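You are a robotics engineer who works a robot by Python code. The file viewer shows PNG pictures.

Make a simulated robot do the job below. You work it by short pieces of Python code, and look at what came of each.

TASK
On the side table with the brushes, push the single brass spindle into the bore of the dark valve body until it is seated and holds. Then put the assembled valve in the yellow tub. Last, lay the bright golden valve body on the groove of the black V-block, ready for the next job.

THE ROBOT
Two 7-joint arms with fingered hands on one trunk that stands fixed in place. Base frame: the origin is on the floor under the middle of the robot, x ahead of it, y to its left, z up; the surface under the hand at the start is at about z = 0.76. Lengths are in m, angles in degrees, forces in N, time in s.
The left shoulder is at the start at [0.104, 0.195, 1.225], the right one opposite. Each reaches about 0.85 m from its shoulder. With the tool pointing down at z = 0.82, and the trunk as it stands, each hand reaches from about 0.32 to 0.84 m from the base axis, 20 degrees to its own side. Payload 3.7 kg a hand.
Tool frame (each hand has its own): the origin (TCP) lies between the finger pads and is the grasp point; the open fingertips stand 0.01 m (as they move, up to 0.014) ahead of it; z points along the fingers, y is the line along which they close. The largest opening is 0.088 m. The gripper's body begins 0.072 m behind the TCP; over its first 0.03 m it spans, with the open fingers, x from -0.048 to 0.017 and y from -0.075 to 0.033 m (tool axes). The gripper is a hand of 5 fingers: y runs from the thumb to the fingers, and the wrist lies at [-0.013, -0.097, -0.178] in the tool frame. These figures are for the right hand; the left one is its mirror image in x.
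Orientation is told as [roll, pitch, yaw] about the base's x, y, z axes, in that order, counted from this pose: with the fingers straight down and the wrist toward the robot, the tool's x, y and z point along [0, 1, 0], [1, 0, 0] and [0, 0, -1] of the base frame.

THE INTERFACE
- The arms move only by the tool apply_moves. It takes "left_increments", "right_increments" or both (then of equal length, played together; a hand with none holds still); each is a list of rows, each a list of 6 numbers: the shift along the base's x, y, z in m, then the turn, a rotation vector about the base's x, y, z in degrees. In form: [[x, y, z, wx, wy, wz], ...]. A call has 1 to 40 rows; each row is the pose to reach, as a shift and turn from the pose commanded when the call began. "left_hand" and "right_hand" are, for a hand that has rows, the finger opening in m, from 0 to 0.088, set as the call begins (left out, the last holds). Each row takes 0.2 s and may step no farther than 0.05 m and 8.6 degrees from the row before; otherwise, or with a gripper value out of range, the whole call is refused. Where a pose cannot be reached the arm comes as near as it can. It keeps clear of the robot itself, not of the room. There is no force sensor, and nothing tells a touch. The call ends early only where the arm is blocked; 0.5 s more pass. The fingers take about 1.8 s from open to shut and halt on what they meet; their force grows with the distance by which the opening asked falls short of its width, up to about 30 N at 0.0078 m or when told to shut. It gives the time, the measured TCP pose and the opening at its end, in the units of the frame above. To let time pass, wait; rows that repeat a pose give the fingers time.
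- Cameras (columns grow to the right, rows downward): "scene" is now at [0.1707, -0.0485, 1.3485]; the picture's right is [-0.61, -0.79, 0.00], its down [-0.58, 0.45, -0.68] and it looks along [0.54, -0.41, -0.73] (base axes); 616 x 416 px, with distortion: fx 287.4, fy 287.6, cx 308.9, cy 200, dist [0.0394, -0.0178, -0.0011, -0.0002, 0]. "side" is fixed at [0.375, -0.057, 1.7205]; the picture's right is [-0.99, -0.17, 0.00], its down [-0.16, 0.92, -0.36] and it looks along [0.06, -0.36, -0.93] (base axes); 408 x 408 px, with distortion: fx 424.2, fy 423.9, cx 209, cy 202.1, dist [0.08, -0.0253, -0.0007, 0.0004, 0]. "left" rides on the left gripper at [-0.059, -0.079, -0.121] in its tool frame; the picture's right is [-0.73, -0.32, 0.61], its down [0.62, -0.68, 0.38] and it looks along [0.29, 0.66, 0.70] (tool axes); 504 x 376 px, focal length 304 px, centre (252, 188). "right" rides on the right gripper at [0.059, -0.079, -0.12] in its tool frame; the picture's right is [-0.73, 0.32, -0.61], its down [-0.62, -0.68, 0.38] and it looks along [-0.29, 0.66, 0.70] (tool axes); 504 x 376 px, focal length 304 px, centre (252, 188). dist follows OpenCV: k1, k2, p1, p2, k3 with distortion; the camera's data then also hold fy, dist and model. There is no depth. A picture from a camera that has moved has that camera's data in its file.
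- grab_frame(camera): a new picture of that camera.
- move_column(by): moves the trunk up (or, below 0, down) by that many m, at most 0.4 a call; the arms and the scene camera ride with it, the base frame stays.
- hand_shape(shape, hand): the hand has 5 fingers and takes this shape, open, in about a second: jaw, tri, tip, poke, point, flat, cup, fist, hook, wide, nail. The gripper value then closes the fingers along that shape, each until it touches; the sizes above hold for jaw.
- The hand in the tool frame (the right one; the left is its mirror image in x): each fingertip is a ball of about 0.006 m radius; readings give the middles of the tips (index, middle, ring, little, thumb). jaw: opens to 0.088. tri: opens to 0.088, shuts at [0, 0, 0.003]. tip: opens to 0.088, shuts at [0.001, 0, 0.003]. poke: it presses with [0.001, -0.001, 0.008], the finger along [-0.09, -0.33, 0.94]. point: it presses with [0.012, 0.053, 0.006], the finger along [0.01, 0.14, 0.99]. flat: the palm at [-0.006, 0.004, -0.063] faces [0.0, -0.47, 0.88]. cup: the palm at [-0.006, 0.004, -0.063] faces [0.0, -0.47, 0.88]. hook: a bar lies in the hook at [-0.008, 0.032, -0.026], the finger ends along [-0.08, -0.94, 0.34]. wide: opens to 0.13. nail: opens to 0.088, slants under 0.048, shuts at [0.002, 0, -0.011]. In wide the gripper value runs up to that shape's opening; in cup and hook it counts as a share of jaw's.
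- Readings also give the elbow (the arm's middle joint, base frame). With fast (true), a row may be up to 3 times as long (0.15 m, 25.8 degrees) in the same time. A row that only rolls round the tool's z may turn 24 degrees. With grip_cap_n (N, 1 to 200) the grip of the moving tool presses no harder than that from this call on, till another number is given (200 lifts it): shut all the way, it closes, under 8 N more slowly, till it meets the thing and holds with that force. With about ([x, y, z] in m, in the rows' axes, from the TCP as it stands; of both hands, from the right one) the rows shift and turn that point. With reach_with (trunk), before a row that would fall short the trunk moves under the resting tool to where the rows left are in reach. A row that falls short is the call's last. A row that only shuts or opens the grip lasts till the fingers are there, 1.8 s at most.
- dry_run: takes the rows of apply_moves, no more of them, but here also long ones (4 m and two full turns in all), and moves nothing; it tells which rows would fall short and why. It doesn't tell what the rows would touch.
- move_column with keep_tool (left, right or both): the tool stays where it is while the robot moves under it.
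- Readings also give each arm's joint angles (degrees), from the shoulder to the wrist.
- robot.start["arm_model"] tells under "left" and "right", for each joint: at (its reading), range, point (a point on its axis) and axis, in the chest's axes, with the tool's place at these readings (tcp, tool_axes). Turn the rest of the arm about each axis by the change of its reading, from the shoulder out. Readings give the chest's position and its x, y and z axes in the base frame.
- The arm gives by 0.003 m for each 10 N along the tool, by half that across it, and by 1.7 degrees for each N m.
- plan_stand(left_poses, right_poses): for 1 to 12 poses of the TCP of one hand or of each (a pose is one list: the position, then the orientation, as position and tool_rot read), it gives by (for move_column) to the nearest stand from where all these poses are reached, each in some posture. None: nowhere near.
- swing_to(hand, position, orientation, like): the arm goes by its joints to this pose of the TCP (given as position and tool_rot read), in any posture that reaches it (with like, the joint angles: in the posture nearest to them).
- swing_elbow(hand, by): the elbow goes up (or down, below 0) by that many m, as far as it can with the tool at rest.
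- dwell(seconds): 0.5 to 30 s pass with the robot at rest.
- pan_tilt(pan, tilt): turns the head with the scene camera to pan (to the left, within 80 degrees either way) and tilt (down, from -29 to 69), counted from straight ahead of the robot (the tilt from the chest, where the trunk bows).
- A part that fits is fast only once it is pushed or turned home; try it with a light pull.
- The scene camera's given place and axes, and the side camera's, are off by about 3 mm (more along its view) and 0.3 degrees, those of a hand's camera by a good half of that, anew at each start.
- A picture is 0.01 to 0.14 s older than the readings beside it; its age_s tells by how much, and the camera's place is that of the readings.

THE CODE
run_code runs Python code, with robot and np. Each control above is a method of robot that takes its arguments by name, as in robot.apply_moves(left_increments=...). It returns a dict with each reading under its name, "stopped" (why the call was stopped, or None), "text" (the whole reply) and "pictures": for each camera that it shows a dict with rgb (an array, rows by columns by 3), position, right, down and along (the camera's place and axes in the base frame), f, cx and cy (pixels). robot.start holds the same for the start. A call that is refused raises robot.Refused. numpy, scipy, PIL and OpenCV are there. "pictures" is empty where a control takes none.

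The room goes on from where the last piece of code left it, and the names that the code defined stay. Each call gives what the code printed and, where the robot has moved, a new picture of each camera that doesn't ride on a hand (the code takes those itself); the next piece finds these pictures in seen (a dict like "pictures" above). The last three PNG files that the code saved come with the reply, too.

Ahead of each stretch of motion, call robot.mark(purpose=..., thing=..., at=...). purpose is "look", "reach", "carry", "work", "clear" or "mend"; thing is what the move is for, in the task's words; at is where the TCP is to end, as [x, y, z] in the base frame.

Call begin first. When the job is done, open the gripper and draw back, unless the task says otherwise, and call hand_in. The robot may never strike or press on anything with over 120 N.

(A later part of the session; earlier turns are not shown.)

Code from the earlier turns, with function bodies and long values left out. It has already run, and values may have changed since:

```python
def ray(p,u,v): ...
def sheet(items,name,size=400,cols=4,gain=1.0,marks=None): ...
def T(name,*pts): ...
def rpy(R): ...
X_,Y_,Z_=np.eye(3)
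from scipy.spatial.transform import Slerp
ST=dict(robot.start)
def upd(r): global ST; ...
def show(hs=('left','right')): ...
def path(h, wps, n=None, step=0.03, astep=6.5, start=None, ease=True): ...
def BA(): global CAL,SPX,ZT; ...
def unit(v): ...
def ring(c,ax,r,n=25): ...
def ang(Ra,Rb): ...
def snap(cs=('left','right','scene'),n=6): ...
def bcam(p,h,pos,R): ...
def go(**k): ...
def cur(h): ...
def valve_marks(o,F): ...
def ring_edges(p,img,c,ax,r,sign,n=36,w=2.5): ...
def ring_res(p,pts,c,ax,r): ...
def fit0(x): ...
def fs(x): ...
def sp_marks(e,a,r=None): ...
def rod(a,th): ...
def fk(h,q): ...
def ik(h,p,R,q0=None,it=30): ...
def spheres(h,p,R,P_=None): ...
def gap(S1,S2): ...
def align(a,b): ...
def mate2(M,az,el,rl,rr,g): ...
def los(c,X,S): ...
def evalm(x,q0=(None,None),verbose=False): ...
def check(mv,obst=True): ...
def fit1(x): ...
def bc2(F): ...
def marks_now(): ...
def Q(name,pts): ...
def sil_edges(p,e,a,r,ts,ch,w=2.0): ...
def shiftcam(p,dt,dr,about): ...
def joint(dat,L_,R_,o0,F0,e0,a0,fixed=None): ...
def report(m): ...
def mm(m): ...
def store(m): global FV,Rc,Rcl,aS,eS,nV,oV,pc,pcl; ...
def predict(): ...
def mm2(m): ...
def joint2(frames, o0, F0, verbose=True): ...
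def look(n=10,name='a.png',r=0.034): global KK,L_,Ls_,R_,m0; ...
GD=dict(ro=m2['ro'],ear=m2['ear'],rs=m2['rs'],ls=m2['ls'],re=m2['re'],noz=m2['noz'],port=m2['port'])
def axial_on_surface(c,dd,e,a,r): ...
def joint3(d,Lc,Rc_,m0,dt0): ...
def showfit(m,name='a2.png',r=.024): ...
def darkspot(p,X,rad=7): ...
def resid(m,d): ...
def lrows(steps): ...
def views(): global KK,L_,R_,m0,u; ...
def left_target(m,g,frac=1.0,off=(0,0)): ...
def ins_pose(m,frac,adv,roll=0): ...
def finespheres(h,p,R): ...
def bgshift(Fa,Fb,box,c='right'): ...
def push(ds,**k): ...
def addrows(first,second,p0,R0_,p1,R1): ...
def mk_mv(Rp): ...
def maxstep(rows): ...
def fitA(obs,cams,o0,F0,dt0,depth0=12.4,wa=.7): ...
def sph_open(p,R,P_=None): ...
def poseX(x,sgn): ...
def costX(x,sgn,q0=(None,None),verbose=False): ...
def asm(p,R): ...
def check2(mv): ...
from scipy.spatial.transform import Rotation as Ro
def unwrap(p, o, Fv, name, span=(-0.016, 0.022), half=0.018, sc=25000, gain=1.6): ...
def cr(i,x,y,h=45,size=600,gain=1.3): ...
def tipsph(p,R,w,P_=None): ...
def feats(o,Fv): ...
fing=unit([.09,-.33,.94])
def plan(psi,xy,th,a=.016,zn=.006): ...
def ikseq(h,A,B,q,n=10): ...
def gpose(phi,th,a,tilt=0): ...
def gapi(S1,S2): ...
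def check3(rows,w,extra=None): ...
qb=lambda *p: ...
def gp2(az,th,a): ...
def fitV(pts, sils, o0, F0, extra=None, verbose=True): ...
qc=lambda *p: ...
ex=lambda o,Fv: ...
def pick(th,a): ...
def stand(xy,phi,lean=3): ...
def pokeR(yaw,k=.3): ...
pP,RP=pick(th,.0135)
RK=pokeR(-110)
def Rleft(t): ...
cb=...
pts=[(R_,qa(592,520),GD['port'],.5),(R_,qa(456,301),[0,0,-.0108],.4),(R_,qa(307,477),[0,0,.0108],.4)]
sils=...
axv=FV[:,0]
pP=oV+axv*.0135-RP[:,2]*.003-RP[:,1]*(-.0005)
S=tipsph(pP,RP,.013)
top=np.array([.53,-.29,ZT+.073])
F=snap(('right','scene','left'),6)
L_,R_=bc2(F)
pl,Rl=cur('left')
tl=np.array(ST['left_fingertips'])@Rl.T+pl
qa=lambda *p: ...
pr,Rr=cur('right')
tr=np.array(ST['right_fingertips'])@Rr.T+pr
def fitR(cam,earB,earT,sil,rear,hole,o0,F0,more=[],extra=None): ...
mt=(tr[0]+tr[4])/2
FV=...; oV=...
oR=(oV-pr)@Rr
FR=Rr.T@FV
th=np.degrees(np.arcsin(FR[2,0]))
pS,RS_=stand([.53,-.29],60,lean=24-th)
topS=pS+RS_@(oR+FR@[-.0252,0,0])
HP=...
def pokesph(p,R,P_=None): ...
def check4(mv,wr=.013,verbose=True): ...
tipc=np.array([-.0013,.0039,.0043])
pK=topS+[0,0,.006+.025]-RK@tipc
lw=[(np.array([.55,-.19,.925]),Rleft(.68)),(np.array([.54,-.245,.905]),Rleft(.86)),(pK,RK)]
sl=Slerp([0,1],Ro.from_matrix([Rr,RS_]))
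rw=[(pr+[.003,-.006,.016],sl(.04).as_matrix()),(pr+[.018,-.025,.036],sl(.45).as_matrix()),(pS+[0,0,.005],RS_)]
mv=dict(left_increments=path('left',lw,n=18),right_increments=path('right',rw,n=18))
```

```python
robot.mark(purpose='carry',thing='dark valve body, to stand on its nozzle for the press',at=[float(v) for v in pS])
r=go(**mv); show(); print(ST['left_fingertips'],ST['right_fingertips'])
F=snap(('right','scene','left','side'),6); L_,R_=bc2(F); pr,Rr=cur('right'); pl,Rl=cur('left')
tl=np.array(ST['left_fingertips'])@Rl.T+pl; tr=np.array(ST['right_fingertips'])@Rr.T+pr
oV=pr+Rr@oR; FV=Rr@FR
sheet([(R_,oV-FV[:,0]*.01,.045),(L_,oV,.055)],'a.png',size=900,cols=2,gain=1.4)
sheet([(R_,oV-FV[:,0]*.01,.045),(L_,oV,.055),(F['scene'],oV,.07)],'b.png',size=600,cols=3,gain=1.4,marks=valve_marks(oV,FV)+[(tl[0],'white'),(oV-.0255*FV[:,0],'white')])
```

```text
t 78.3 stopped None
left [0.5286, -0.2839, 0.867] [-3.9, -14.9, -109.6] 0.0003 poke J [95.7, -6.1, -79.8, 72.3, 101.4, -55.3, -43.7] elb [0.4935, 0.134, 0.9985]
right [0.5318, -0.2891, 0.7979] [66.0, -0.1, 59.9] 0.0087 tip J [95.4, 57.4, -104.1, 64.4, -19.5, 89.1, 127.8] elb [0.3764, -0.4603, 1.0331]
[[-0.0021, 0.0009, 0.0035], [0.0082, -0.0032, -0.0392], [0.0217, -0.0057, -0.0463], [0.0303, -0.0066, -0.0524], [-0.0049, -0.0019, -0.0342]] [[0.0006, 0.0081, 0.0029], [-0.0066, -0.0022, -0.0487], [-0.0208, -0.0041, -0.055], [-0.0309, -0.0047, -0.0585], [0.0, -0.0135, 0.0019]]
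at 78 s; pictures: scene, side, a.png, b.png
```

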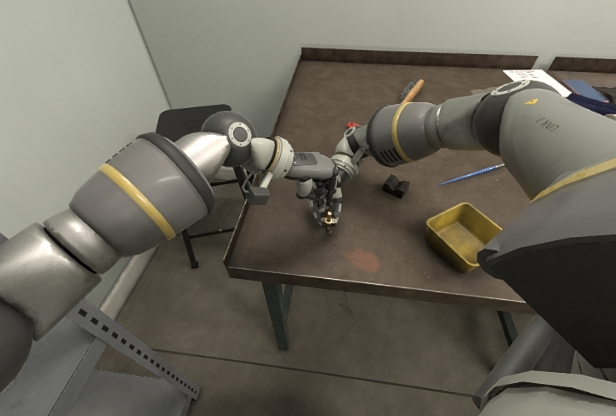

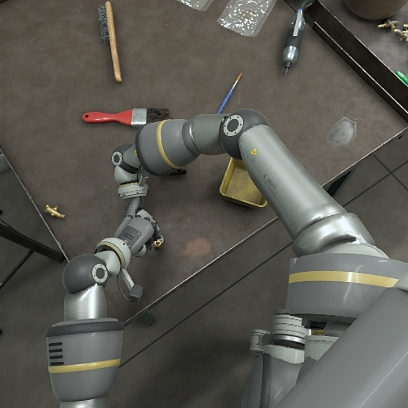

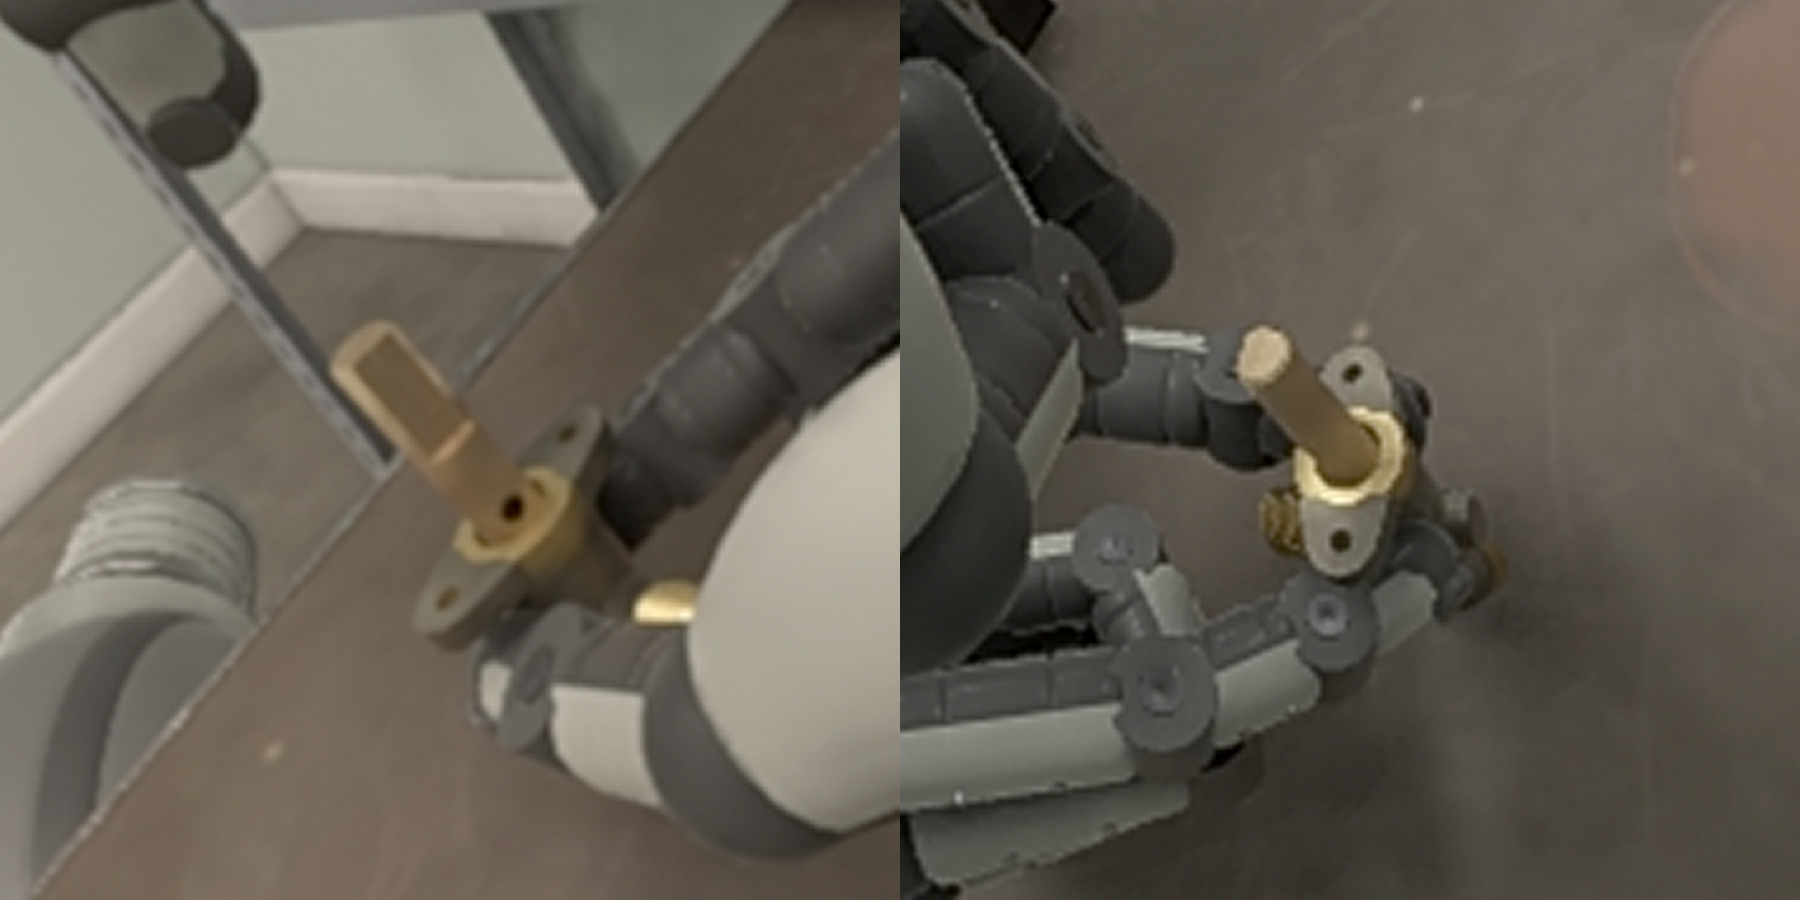

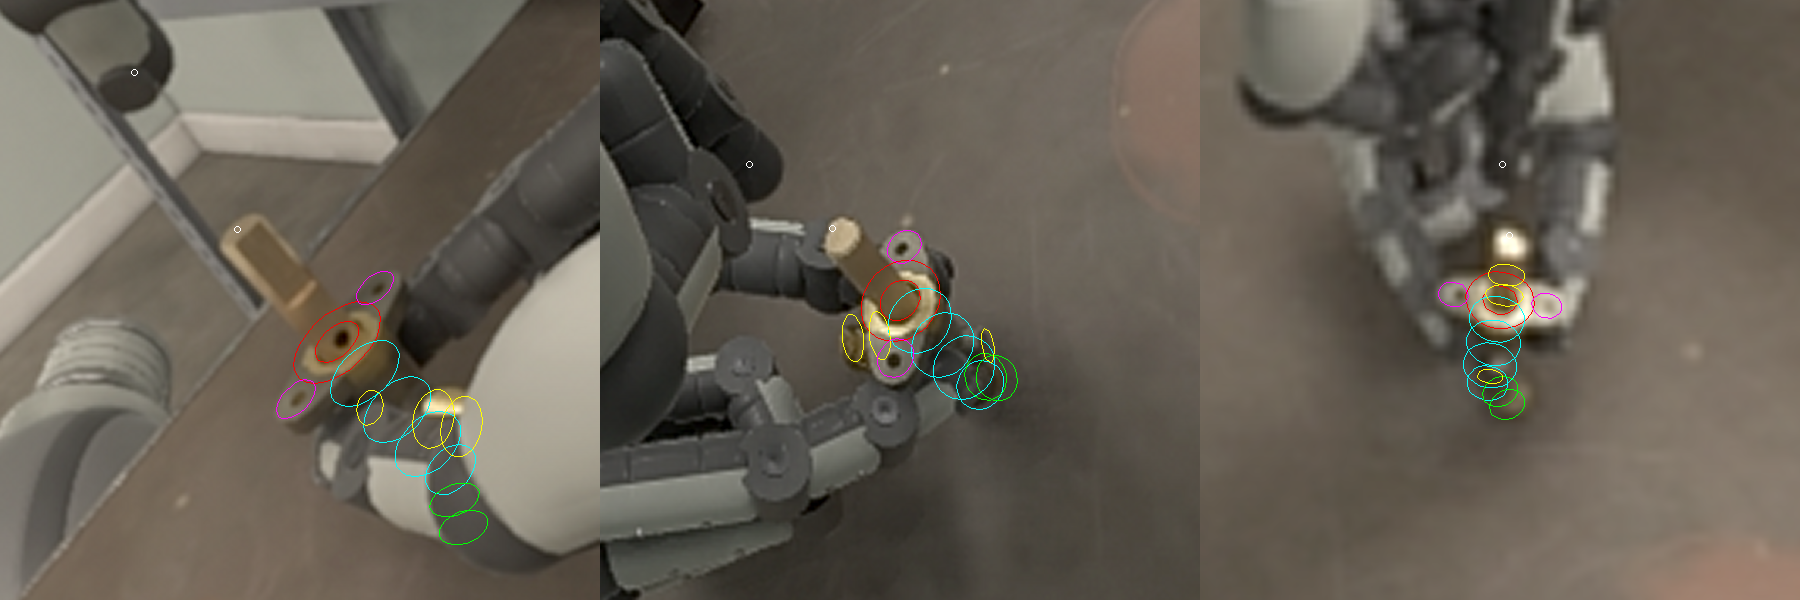

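```python
qa=lambda *p:Q('a.png',[p])[0]
more=[(L_,qa(1352,372),[0,0,.0108],.6),(L_,qa(1340,541),[0,0,-.0108],.6),(L_,qa(1264,355),[-.0252,-.0005,0],.6),(L_,qa(1470,512),[.02,-.0088,0],1.5)]
oV,FV=fitR(R_,qa(567,433),qa(446,599),[qa(470,405),qa(500,440),qa(420,470),qa(450,503)],qa(365,348),qa(512,507),oV,FV,more=more)
oR=(oV-pr)@Rr; FR=Rr.T@FV; print((oR*1e3).round(1),FR.T.round(2),FV[:,0])
topV=T('a.png',(362,345),(1264,355)); print('top tri',topV,'model',oV+FV@[-.0252,-.0005,0])
tipT=T('a.png',(200,100),(1128,255)); print('tip tri',tipT,'reading',tl[0])
na=unit([np.cos(.38),0,np.sin(.38)]); rimP=ring(oV+FV@(GD['noz']+.0032*na),FV@na,.0042); foot=rimP[rimP[:,2].argmin()]; print('foot',foot,'strut',unit(foot-topV[0]))
print('fing',Rl@fing)
```

```text
rms 0.49 x [ 0.5 -0.2 -0.2 -3.8 -1.4 -0.5] sd [0.2 0.3 0.3 1.4 1.1 1.7]
[ 0.4  0.7  0.5 -0.8  0.4 -1.1  0.1  0.1  0.2 -0.4 -0.2 -0.7  0.3  0.6
  0.8  0.8  0.5  0.4  0.  -0.  -0.  -0.  -0.  -0. ]
hole 0.0024286552901970236
[13.3 -1.9 -2.2] [[-0.96 -0.02  0.28]
 [-0.26 -0.26 -0.93]
 [ 0.09 -0.97  0.24]] [ 0.1111 -0.0861 -0.9901]
top tri (array([ 0.5243, -0.2853,  0.8359]), [0.0, 0.0]) model [ 0.524  -0.2852  0.8365]
tip tri (array([ 0.5249, -0.2822,  0.8632]), [0.0002, 0.0002]) reading [ 0.5248 -0.2838  0.863 ]
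foot [ 0.5301 -0.2926  0.7647] strut [ 0.0813 -0.1012 -0.9915]
fing [ 0.046   0.0651 -0.9968]
at 78 s; pictures: none, as the robot has not moved
```

```python
st=unit(foot-topV[0]); topC=(topV[0]+oV+FV@[-.0252,-.0005,0])/2
dzR=ZT-foot[2]-.0006
tipNow=(tl[0]+tipT[0])/2
tgt=topC+[0,0,ZT-foot[2]]-st*.0055
dL=tgt-tipNow; print(dL,dzR)
pK=pl+dL
robot.mark(purpose='reach',thing='end of the brass spindle',at=[float(v) for v in pK])
r=go(left_increments=path('left',[(pK,Rl)],n=5),right_increments=path('right',[(pr+[0,0,dzR],Rr)],n=3)+[[0,0,dzR,0,0,0]]*2); show(); print(ST['left_fingertips'][0],ST['right_fingertips'])
F=snap(('right','scene','left'),6); L_,R_=bc2(F); pr,Rr=cur('right'); pl,Rl=cur('left')
print('lagL',(np.array(ST['left_position'])-pl)*1e3,'lagR',(np.array(ST['right_position'])-pr)*1e3)
oV=pr+Rr@oR; FV=Rr@FR; c5=oV-FV[:,0]*.012
sheet([(R_,c5,.035),(L_,c5,.04)],'a.png',size=900,cols=2,gain=1.4,marks=[(oV+s*.0108*FV[:,2],'magenta') for s in(1,-1)]+[(oV-.0252*FV[:,0],'white')])
P0=dict(L=L_,R=R_,lag=np.array(ST['left_position'])-pl)
```

```text
[-0.0011 -0.0017 -0.0265] -0.005614385102629082
t 79.8 stopped None
left [0.5262, -0.2834, 0.8389] [-3.9, -15.0, -109.5] 0.0003 poke J [96.1, -6.2, -84.8, 70.2, 105.7, -51.2, -47.3] elb [0.4935, 0.1278, 0.9997]
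right [0.5322, -0.2877, 0.7939] [65.8, -0.2, 60.0] 0.0088 tip J [94.9, 56.8, -104.1, 63.7, -19.4, 89.1, 127.3] elb [0.3745, -0.4594, 1.03]
[-0.0021, 0.0009, 0.0035] [[0.0006, 0.0081, 0.0029], [-0.0066, -0.0022, -0.0487], [-0.0208, -0.0041, -0.055], [-0.0309, -0.0047, -0.0585], [0.0016, -0.0122, 0.0019]]
lagL [-0.2624  1.217  -0.6038] lagR [1.1512 0.0927 0.8896]
at 80 s; pictures: scene, side, a.png
```

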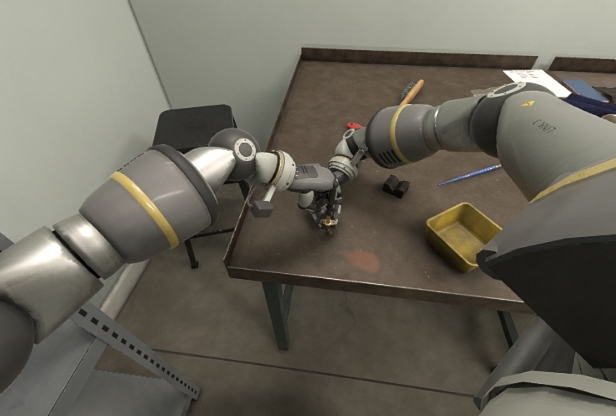

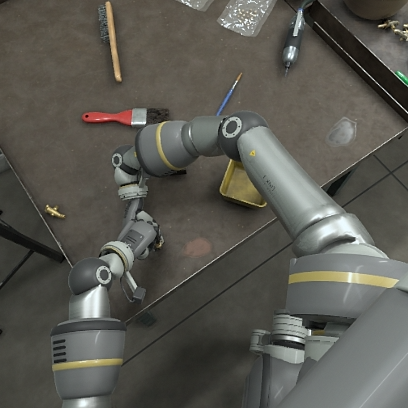

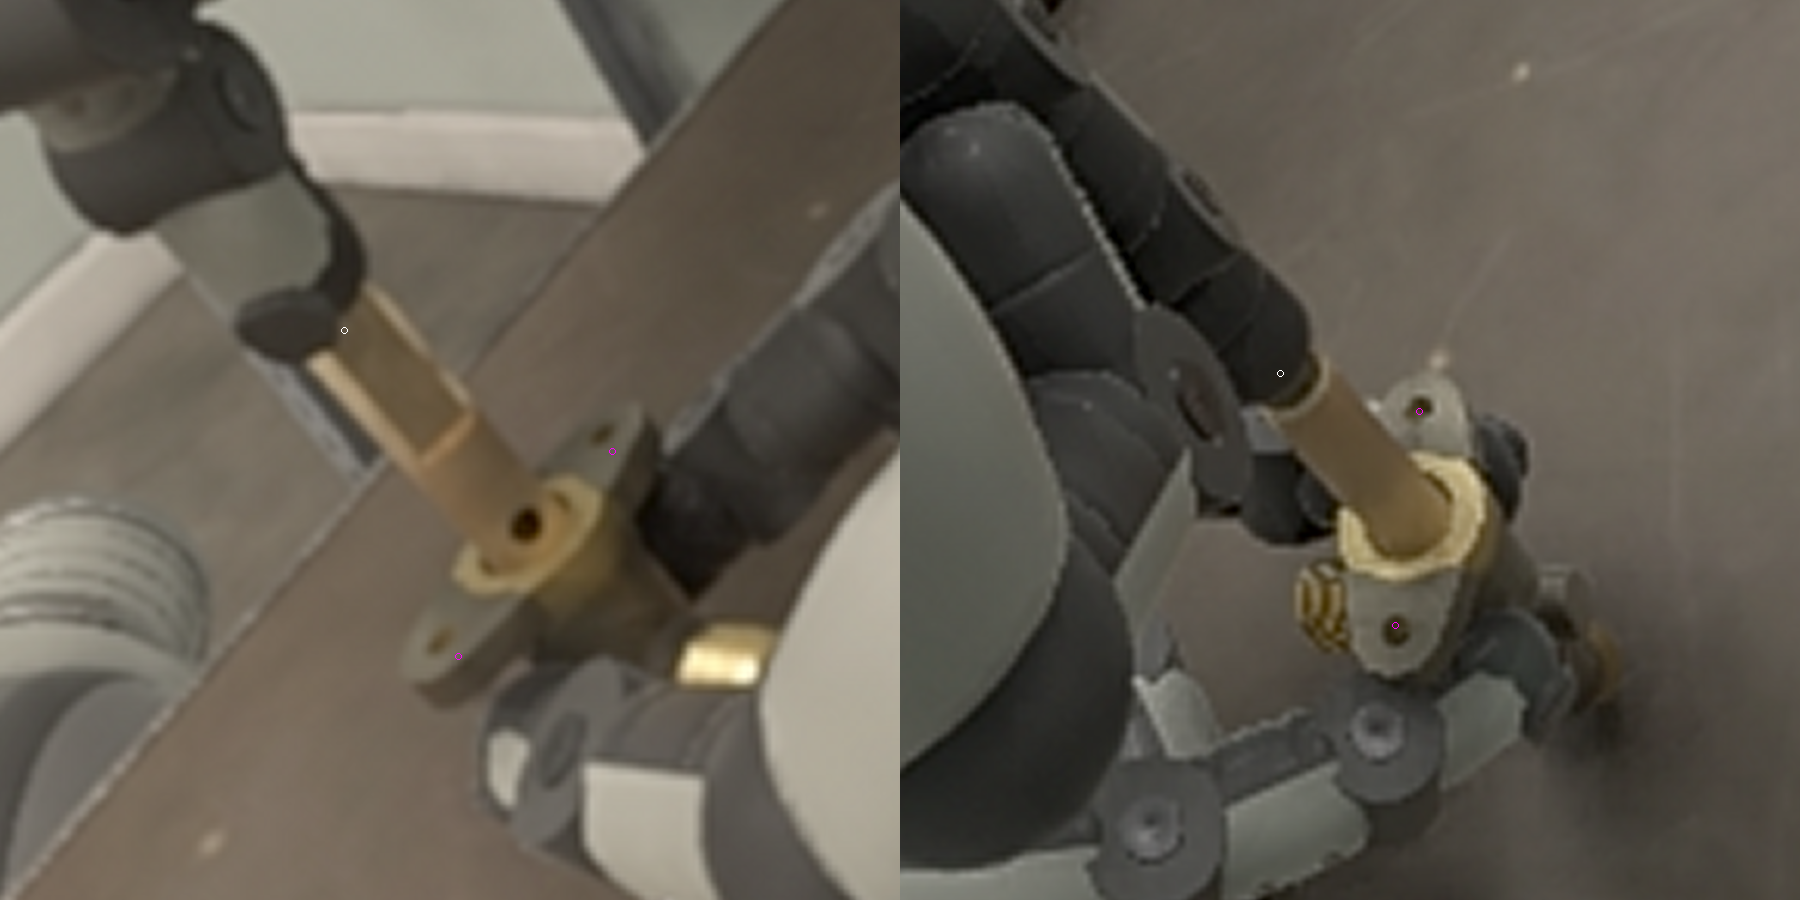

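```python
pK0=pl.copy()
robot.mark(purpose='work',thing='brass spindle, pressed home in the dark valve body',at=[float(v) for v in pl+st*.003])
r=go(left_increments=path('left',[(pl+st*.007,Rl)],n=4,ease=False)); show(); print(ST['left_fingertips'][0],ST['right_fingertips'])
F=snap(('right','left'),4); pr,Rr=cur('right'); pl,Rl=cur('left'); R_=bcam(F['right'],'right',pr,Rr); L_=F['left']
lag=np.array(ST['left_position'])-pl; print('lagL',lag*1e3,'change',(lag-P0['lag'])*1e3,'lagR',(np.array(ST['right_position'])-pr)*1e3)
sheet([(R_,c5,.035),(L_,c5,.04)],'a.png',size=900,cols=2,gain=1.4,marks=[(oV+s*.0108*FV[:,2],'magenta') for s in(1,-1)]+[(oV-.0252*FV[:,0],'white')])
```

```text
t 81.1 stopped None
left [0.5267, -0.2847, 0.834] [-4.0, -14.9, -109.5] 0.0003 poke J [95.4, -6.5, -84.9, 69.3, 105.4, -51.1, -48.0] elb [0.4924, 0.1293, 0.9975]
right [0.5317, -0.2877, 0.7937] [65.8, -0.1, 60.0] 0.0072 tip J [94.9, 56.9, -104.1, 63.8, -19.5, 89.0, 127.3] elb [0.3764, -0.4581, 1.031]
[-0.0021, 0.0009, 0.0035] [[0.0009, 0.0093, 0.0042], [-0.0069, -0.0022, -0.0502], [-0.0208, -0.0041, -0.055], [-0.0309, -0.0047, -0.0585], [0.0012, -0.0116, 0.0023]]
lagL [-0.3318  0.6252  1.437 ] change [-0.0694 -0.5918  2.0408] lagR [0.6512 0.0927 0.6896]
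at 81 s; pictures: scene, side, a.png
```

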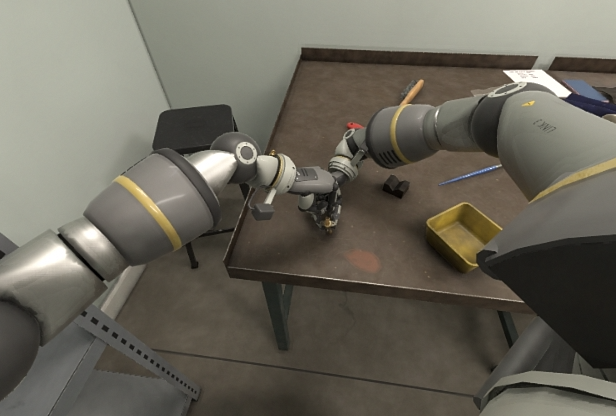

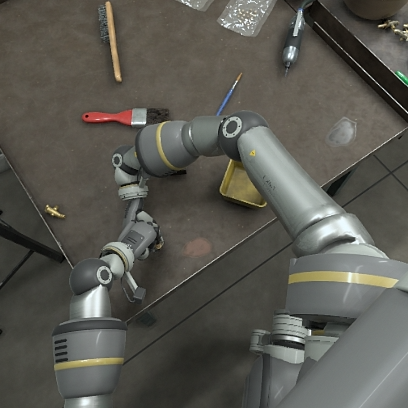

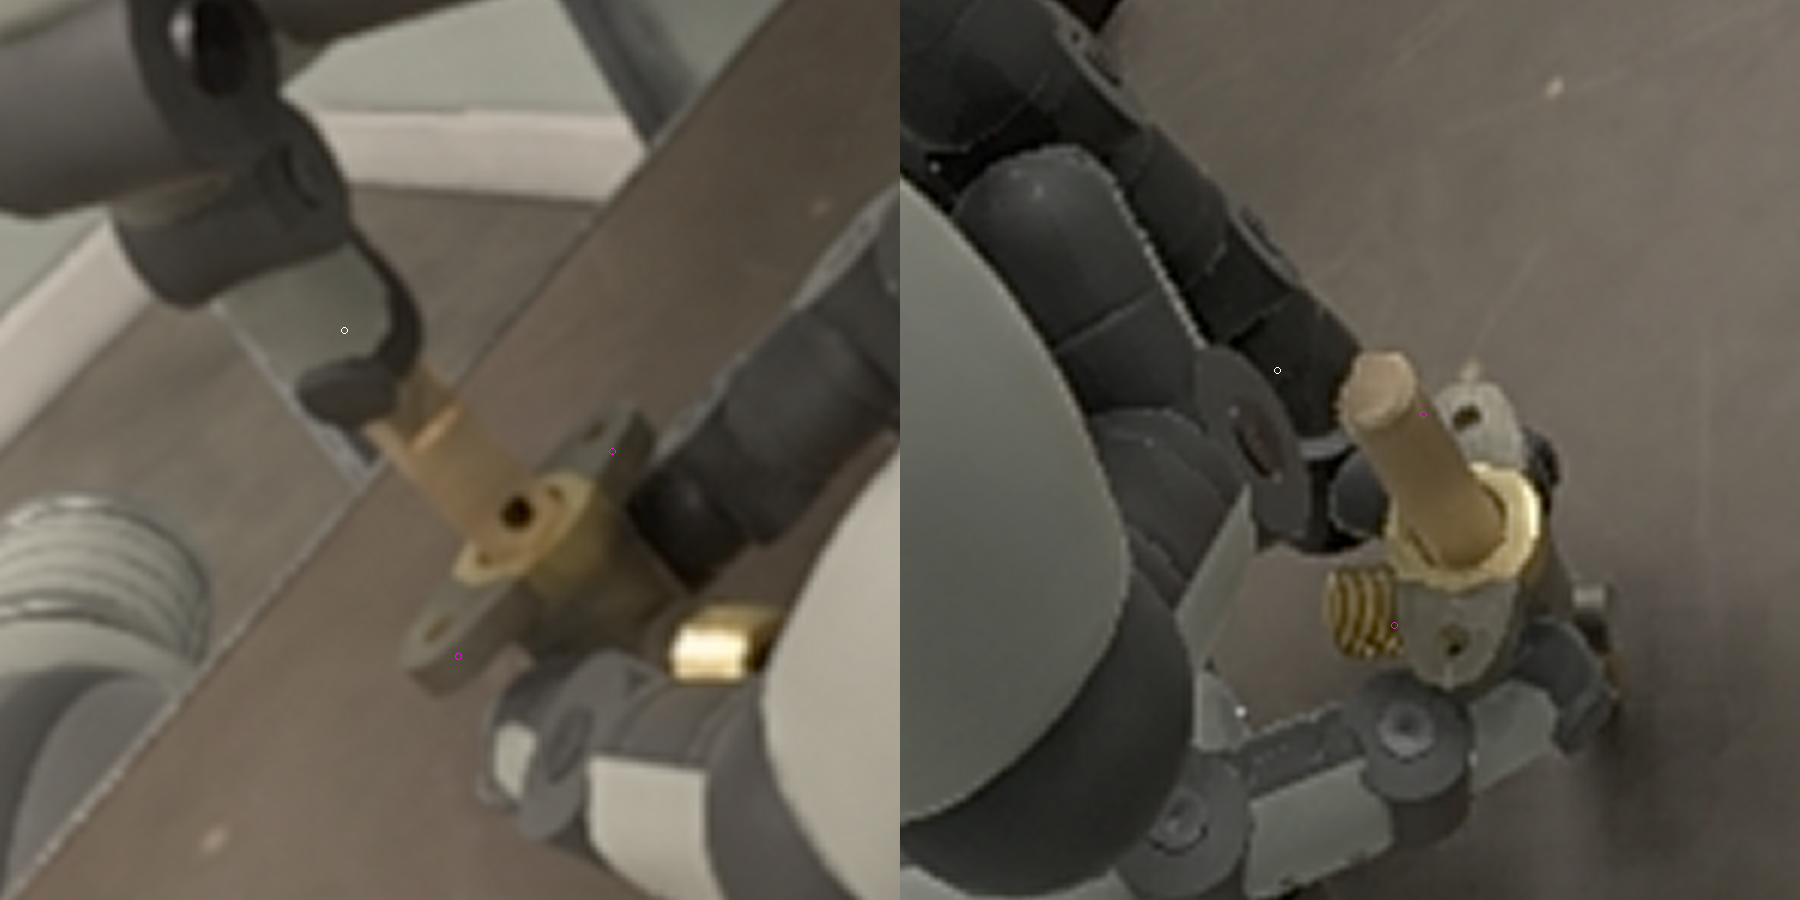

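```python
P1=dict(L=L_,R=R_)
qa=lambda *p:Q('a.png',[p])[0]
more=[(L_,qa(1466,415),[0,0,.0108],.7),(L_,qa(1454,643),[0,0,-.0108],.7),(L_,qa(1378,390),[-.0252,-.0005,0],.7),(L_,qa(1598,610),[.02,-.0088,0],1.5)]
pts=[(R_,qa(596,434),[0,0,-.0108],.4),(R_,qa(436,631),[0,0,.0108],.4)]+more
o1,F1_=fitV(pts,[(R_,qa(*s),.0037,.4) for s in((480,412),(510,447),(410,485),(445,520))],oV,FV)
print('hole',axial_on_surface(*ray(R_,*qa(517,512)),o1,F1_[:,0],.0036))
sheet([(P0['R'],c5,.035),(P0['L'],c5,.04)],'t.png',size=900,cols=2,gain=1.4)
qt=lambda *p:Q('t.png',[p])[0]; R0c,L0c=P0['R'],P0['L']
pts=[(R0c,qt(601,436),[0,0,-.0108],.4),(R0c,qt(443,641),[0,0,.0108],.4),(L0c,qt(1421,407),[0,0,.0108],.7),(L0c,qt(1396,634),[0,0,-.0108],.7),(L0c,qt(1294,380),[-.0252,-.0005,0],.9),(L0c,qt(1575,592),[.02,-.0088,0],1.5)]
o0,F0_=fitV(pts,[(R0c,qt(*s),.0037,.4) for s in((480,415),(515,455),(425,490),(460,527))],oV,FV)
print('hole',axial_on_surface(*ray(R0c,*qt(525,524)),o0,F0_[:,0],.0036))
hS=np.cross(Z_,Rr[:,1]); hS=unit(hS); yS=Rr[:,1]; Bm=np.array([hS,yS,Z_]).T
for o,Fv,tp in((o0,F0_,pK0+P0['lag']),(o1,F1_,np.array(ST['left_position']))):
    rimP=ring(o+Fv@(GD['noz']+.0032*na),Fv@na,.0042); ft=rimP[rimP[:,2].argmin()]; org=np.array([.53,-.29,ZT])
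    f=lambda X:((X-org)@Bm*1e3).round(1)
    print('top',f(o-.0252*Fv[:,0]),'pinch',f(o+.0135*Fv[:,0]),'foot',f(ft),'tip',f(tp+Rl@[-.0021,.0009,.0035]),'axis',(Fv[:,0]@Bm).round(2),'in R',(Rr.T@Fv[:,0]).round(2))
print('y_L',(Rl[:,1]@Bm).round(2),'x_L',(Rl[:,0]@Bm).round(2),'z_L',(Rl[:,2]@Bm).round(2))
mk=valve_marks(o1,F1_)
sheet([(R_,c5,.035),(L_,c5,.04)],'b.png',size=800,cols=2,gain=1.4,marks=mk+[(ring(np.array(ST['left_position'])+Rl@[-.0021,.0009,.0035],unit(c5-c['position']),.0052),col) for c,col in((R_,'white'),(L_,'orange'))])
```

```text
rms 0.58 x [-2.1  4.7 -0.7 -9.2 -4.7  0.5] sd [0.2 0.4 0.3 1.6 1.3 1.9]
[-0.6  0.9  0.  -0.9 -0.3  1.1 -0.9  0.3 -0.2  0.3  0.2  0.6  1.1  0.9
  0.7  0.4 -0.   0.  -0.  -0.  -0.   0. ]
hole 0.002288366399251193
rms 0.43 x [-0.5  1.1  1.1 -2.2 -0.7 -0.3] sd [0.2 0.4 0.3 2.  1.5 1.9]
[ 0.2  0.4  0.2 -0.5  0.1 -0.   0.4 -1.2  0.2 -0.7  0.2  0.6 -0.7 -0.6
 -0.2 -0.5 -0.   0.   0.  -0.  -0.  -0. ]
hole 0.0025682303682973816
top [ 8.8  2.5 72.3] pinch [ 2.3  0.7 34.2] foot [-1.3 -2.8  0.8] tip [ 8.6  1.7 76.2] axis [-0.17 -0.05 -0.98] in R [-0.97 -0.05  0.25]
top [15.   6.4 69.6] pinch [ 3.9  2.1 32.8] foot [-3.5 -3.7  0.4] tip [ 7.5  0.8 71.3] axis [-0.29 -0.11 -0.95] in R [-0.99 -0.11  0.13]
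y_L [-0.18 -0.95  0.26] x_L [-0.98  0.16 -0.07] z_L [ 0.02 -0.26 -0.96]
at 81 s; pictures: t.png, b.png
```

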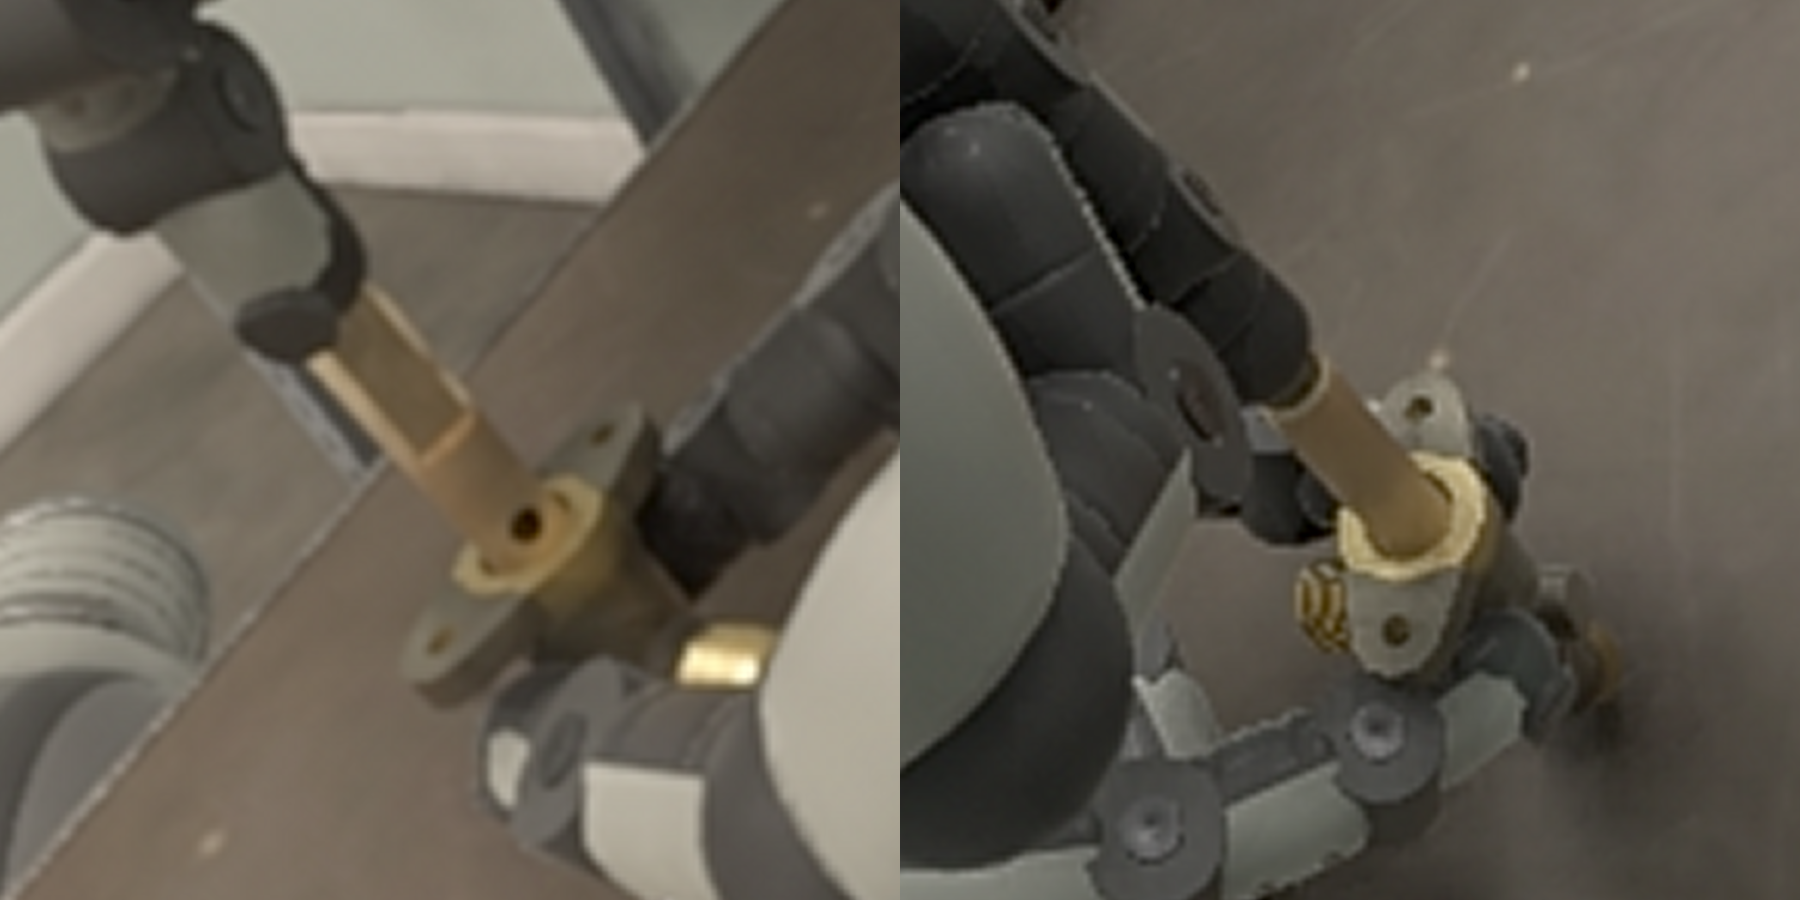

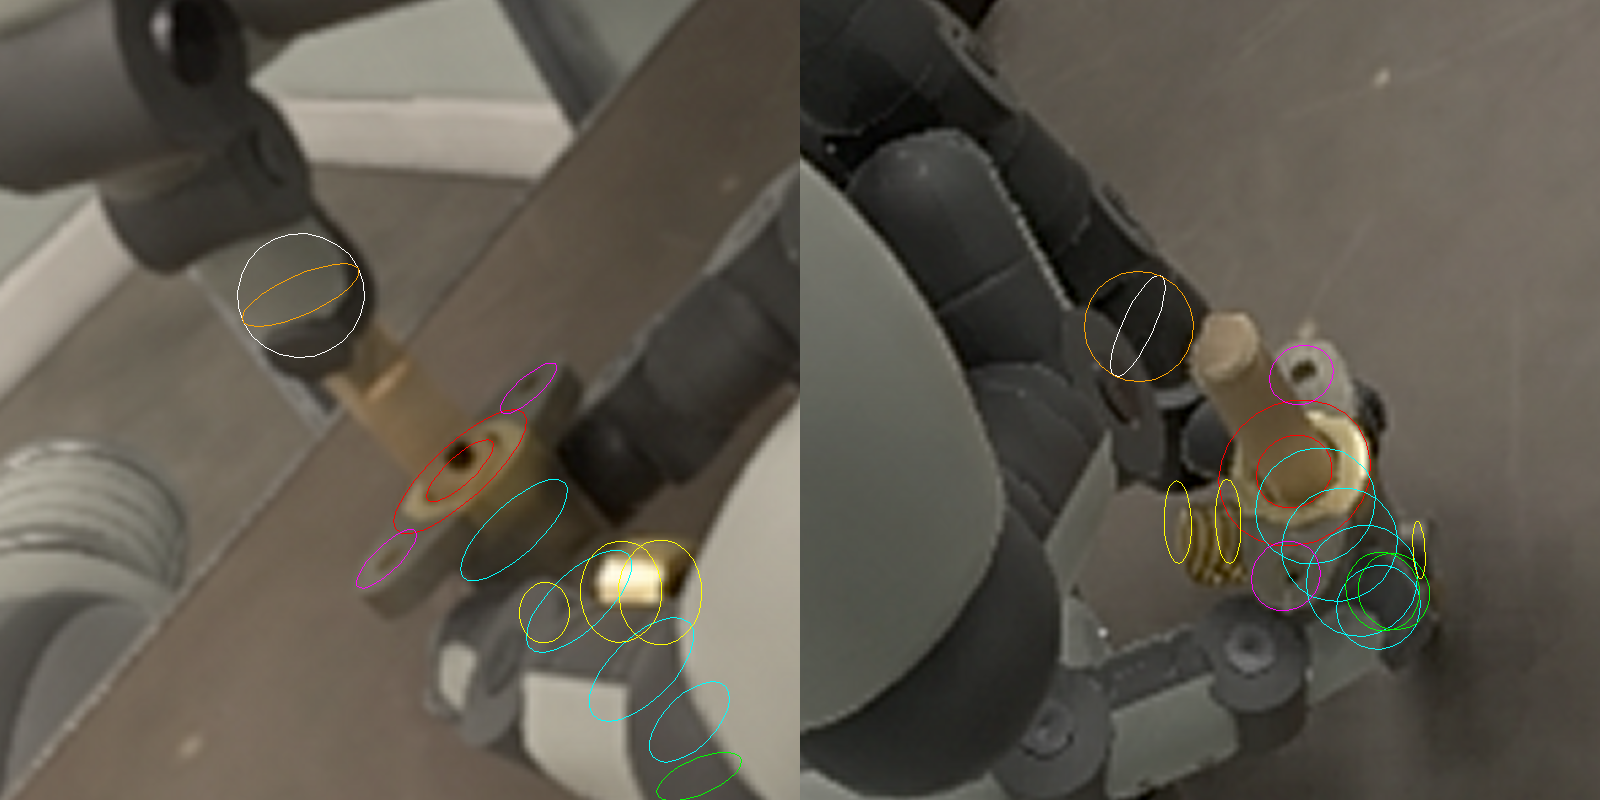

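```python
robot.mark(purpose='reach',thing='stem of the brass spindle',at=[float(v) for v in o1-.017*F1_[:,0]])
r=upd(robot.hand_shape(shape='tip',hand='left')); show(); print(ST['left_fingertips'],ST['right_fingertips'])
F=snap(('right','left'),6); pr,Rr=cur('right'); pl,Rl=cur('left'); L_,R_=bc2(F)
print('lagL',(np.array(ST['left_position'])-pl)*1e3)
sheet([(R_,c5,.035),(L_,c5,.04)],'a.png',size=900,cols=2,gain=1.4,marks=[(o1+s*.0108*F1_[:,2],'magenta') for s in(1,-1)]+[(o1-.0252*F1_[:,0],'white')])
```

```text
t 82.0 stopped None
left [0.5266, -0.2848, 0.8343] [-3.9, -14.9, -109.6] 0.0795 tip J [95.4, -6.5, -84.9, 69.4, 105.5, -51.1, -48.1] elb [0.4925, 0.1283, 0.9981]
right [0.5317, -0.2872, 0.7936] [65.7, -0.1, 59.9] 0.0066 tip J [94.9, 56.9, -104.1, 63.7, -19.5, 89.1, 127.3] elb [0.3764, -0.4581, 1.031]
[[0.0005, 0.0465, 0.0032], [0.0082, -0.0032, -0.0392], [0.0217, -0.0057, -0.0463], [0.0303, -0.0066, -0.0524], [-0.0002, -0.0459, 0.0024]] [[0.0014, 0.0078, 0.0039], [-0.0069, -0.0022, -0.0502], [-0.0208, -0.0041, -0.055], [-0.0309, -0.0047, -0.0585], [0.0012, -0.0116, 0.0023]]
lagL [-0.4318  0.5252  1.737 ]
at 82 s; pictures: scene, side, a.png
```

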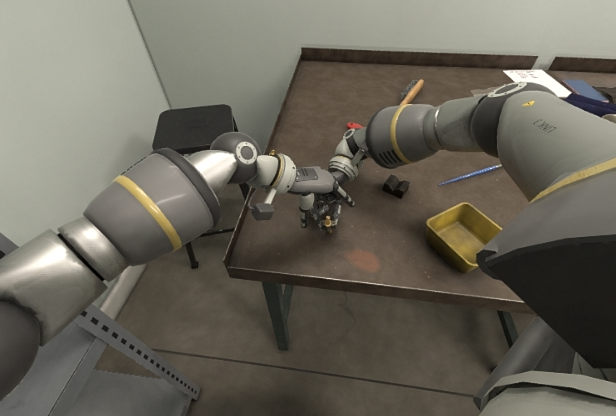

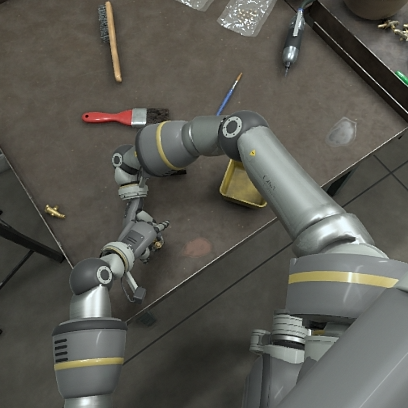

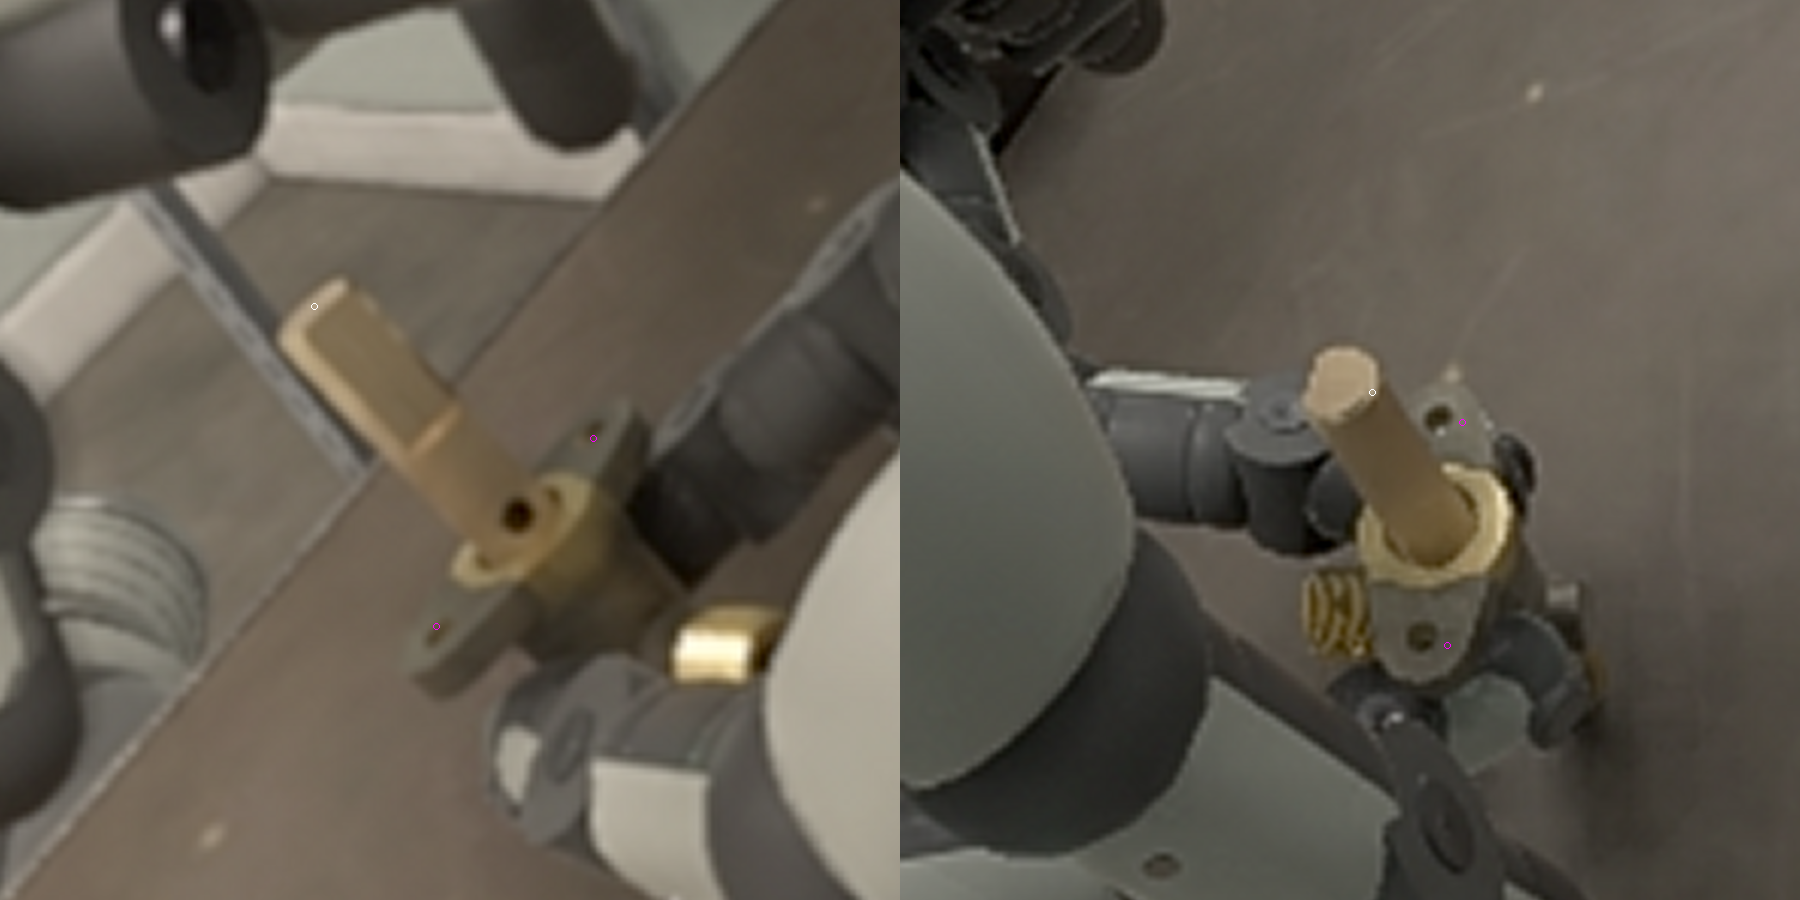

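```python
qa=lambda *p:Q('a.png',[p])[0]
dlag=np.array([-.3,.5,1.2])/1e3
Lc=bcam(F['left'],'left',pl+dlag,Rl)
pts=[(R_,qa(594,432),[0,0,-.0108],.4),(R_,qa(433,636),[0,0,.0108],.4),(R_,qa(313,312),[-.0254,.0005,0],.6),
     (Lc,qa(1438,417),[0,0,.0108],.6),(Lc,qa(1421,636),[0,0,-.0108],.6),(Lc,qa(1341,384),[-.0252,-.0005,0],.6),(Lc,qa(1568,605),[.02,-.0088,0],1.5)]
o2,F2_=fitV(pts,[(R_,qa(*s),.0037,.4) for s in((480,412),(510,447),(410,485),(445,520))],o1,F1_)
print('hole',axial_on_surface(*ray(R_,*qa(518,514)),o2,F2_[:,0],.0036))
P2=dict(L=Lc,R=R_)
gpnt=o2-.0165*F2_[:,0]
print('in left',((gpnt-pl-dlag)@Rl*1e3).round(1),(Rl.T@F2_).T.round(2))
ax=F2_[:,0]; yn=unit(Rl[:,1]-ax*(Rl[:,1]@ax)); RLn=align(Rl[:,1],unit(Rl[:,1]+yn))@Rl
pLn=gpnt-RLn@[-.0007,-.001,.003]-dlag; print((pLn-pl)*1e3,ang(RLn,Rl))
def tipsphL(p,R,w,P_=None):
    S=tipsph(np.zeros(3),np.eye(3),w); S[:,0]*=-1; S[:,:3]=p+S[:,:3]@R.T
    if P_ is not None: S=np.vstack([S]+[np.r_[P_[5]+(P_[3]-P_[5])*t,r] for t,r in((.15,.045),(.3,.045),(.5,.06),(.7,.065),(1,.06))])
    return S
for w in(.088,.05,.02,.006): print(w,gapi(tipsphL(pLn+ax*.004,RLn,w),tipsph(pr,Rr,.01)))
```

```text
rms 0.51 x [ 0.9 -2.2  1.5  2.2  0.5 -0.2] sd [0.2 0.3 0.3 1.4 1.1 1.7]
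[ 0.2  0.8  0.9 -0.8 -0.  -1.1  0.1  0.1 -0.3 -0.2  0.  -0.5  0.7  0.5
  0.9  0.7  0.4  0.2  0.  -0.   0.   0.   0.  -0. ]
hole 0.002416910592293816
in left [-3.8 -4.3 10.6] [[ 0.31 -0.12  0.94]
 [ 0.86  0.46 -0.22]
 [-0.41  0.88  0.25]]
[-3.0515  2.2907 -8.0028] 3.4422488041353407
0.088 (np.float64(0.022955261281562982), (np.int64(0), np.int64(11)))
0.05 (np.float64(0.01465118648897024), (np.int64(7), np.int64(1)))
0.02 (np.float64(0.010346698484600719), (np.int64(7), np.int64(1)))
0.006 (np.float64(0.011400832083000193), (np.int64(7), np.int64(1)))
at 82 s; pictures: none, as the robot has not moved
```

```python
rows=path('left',[(pLn,RLn)],n=3,ease=False); rows+= [rows[-1]]*6
robot.mark(purpose='reach',thing='stem of the brass spindle',at=[float(v) for v in pLn])
r=go(left_increments=rows,left_hand=0,grip_cap_n=15); show(); print(ST['left_fingertips'],ST['right_fingertips'])
F=snap(('right','left'),4); pr,Rr=cur('right'); pl,Rl=cur('left'); L_,R_=bc2(F)
lag0=(np.array(ST['left_position'])-pl); lagR0=np.array(ST['right_position'])-pr; print('lagL',lag0*1e3,'lagR',lagR0*1e3)
mk=[(o2+s*.0108*F2_[:,2],'magenta') for s in(1,-1)]+[(o2-.0252*F2_[:,0],'white')]
sheet([(R_,c5,.035),(L_,c5,.04)],'a.png',size=900,cols=2,gain=1.4,marks=mk); P3=dict(L=L_,R=R_)
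```

```text
t 84.4 stopped None
left [0.5231, -0.2831, 0.8255] [-4.3, -11.5, -108.8] 0.0271 tip J [96.6, -7.2, -87.0, 69.5, 103.5, -51.4, -44.6] elb [0.4937, 0.1256, 1.0034]
right [0.5317, -0.2872, 0.7936] [65.7, -0.1, 59.9] 0.0066 tip J [94.9, 56.9, -104.1, 63.7, -19.5, 89.1, 127.3] elb [0.3764, -0.4581, 1.031]
[[-0.0002, 0.0165, 0.003], [0.0082, -0.0032, -0.0392], [0.0217, -0.0057, -0.0463], [0.0303, -0.0066, -0.0524], [-0.0004, -0.0219, 0.0026]] [[0.0014, 0.0078, 0.0039], [-0.0069, -0.0022, -0.0502], [-0.0208, -0.0041, -0.055], [-0.0309, -0.0047, -0.0585], [0.0012, -0.0116, 0.0023]]
lagL [-0.8803 -0.0655  0.9398] lagR [0.6512 0.5927 0.5896]
at 85 s; pictures: scene, side, a.png
```

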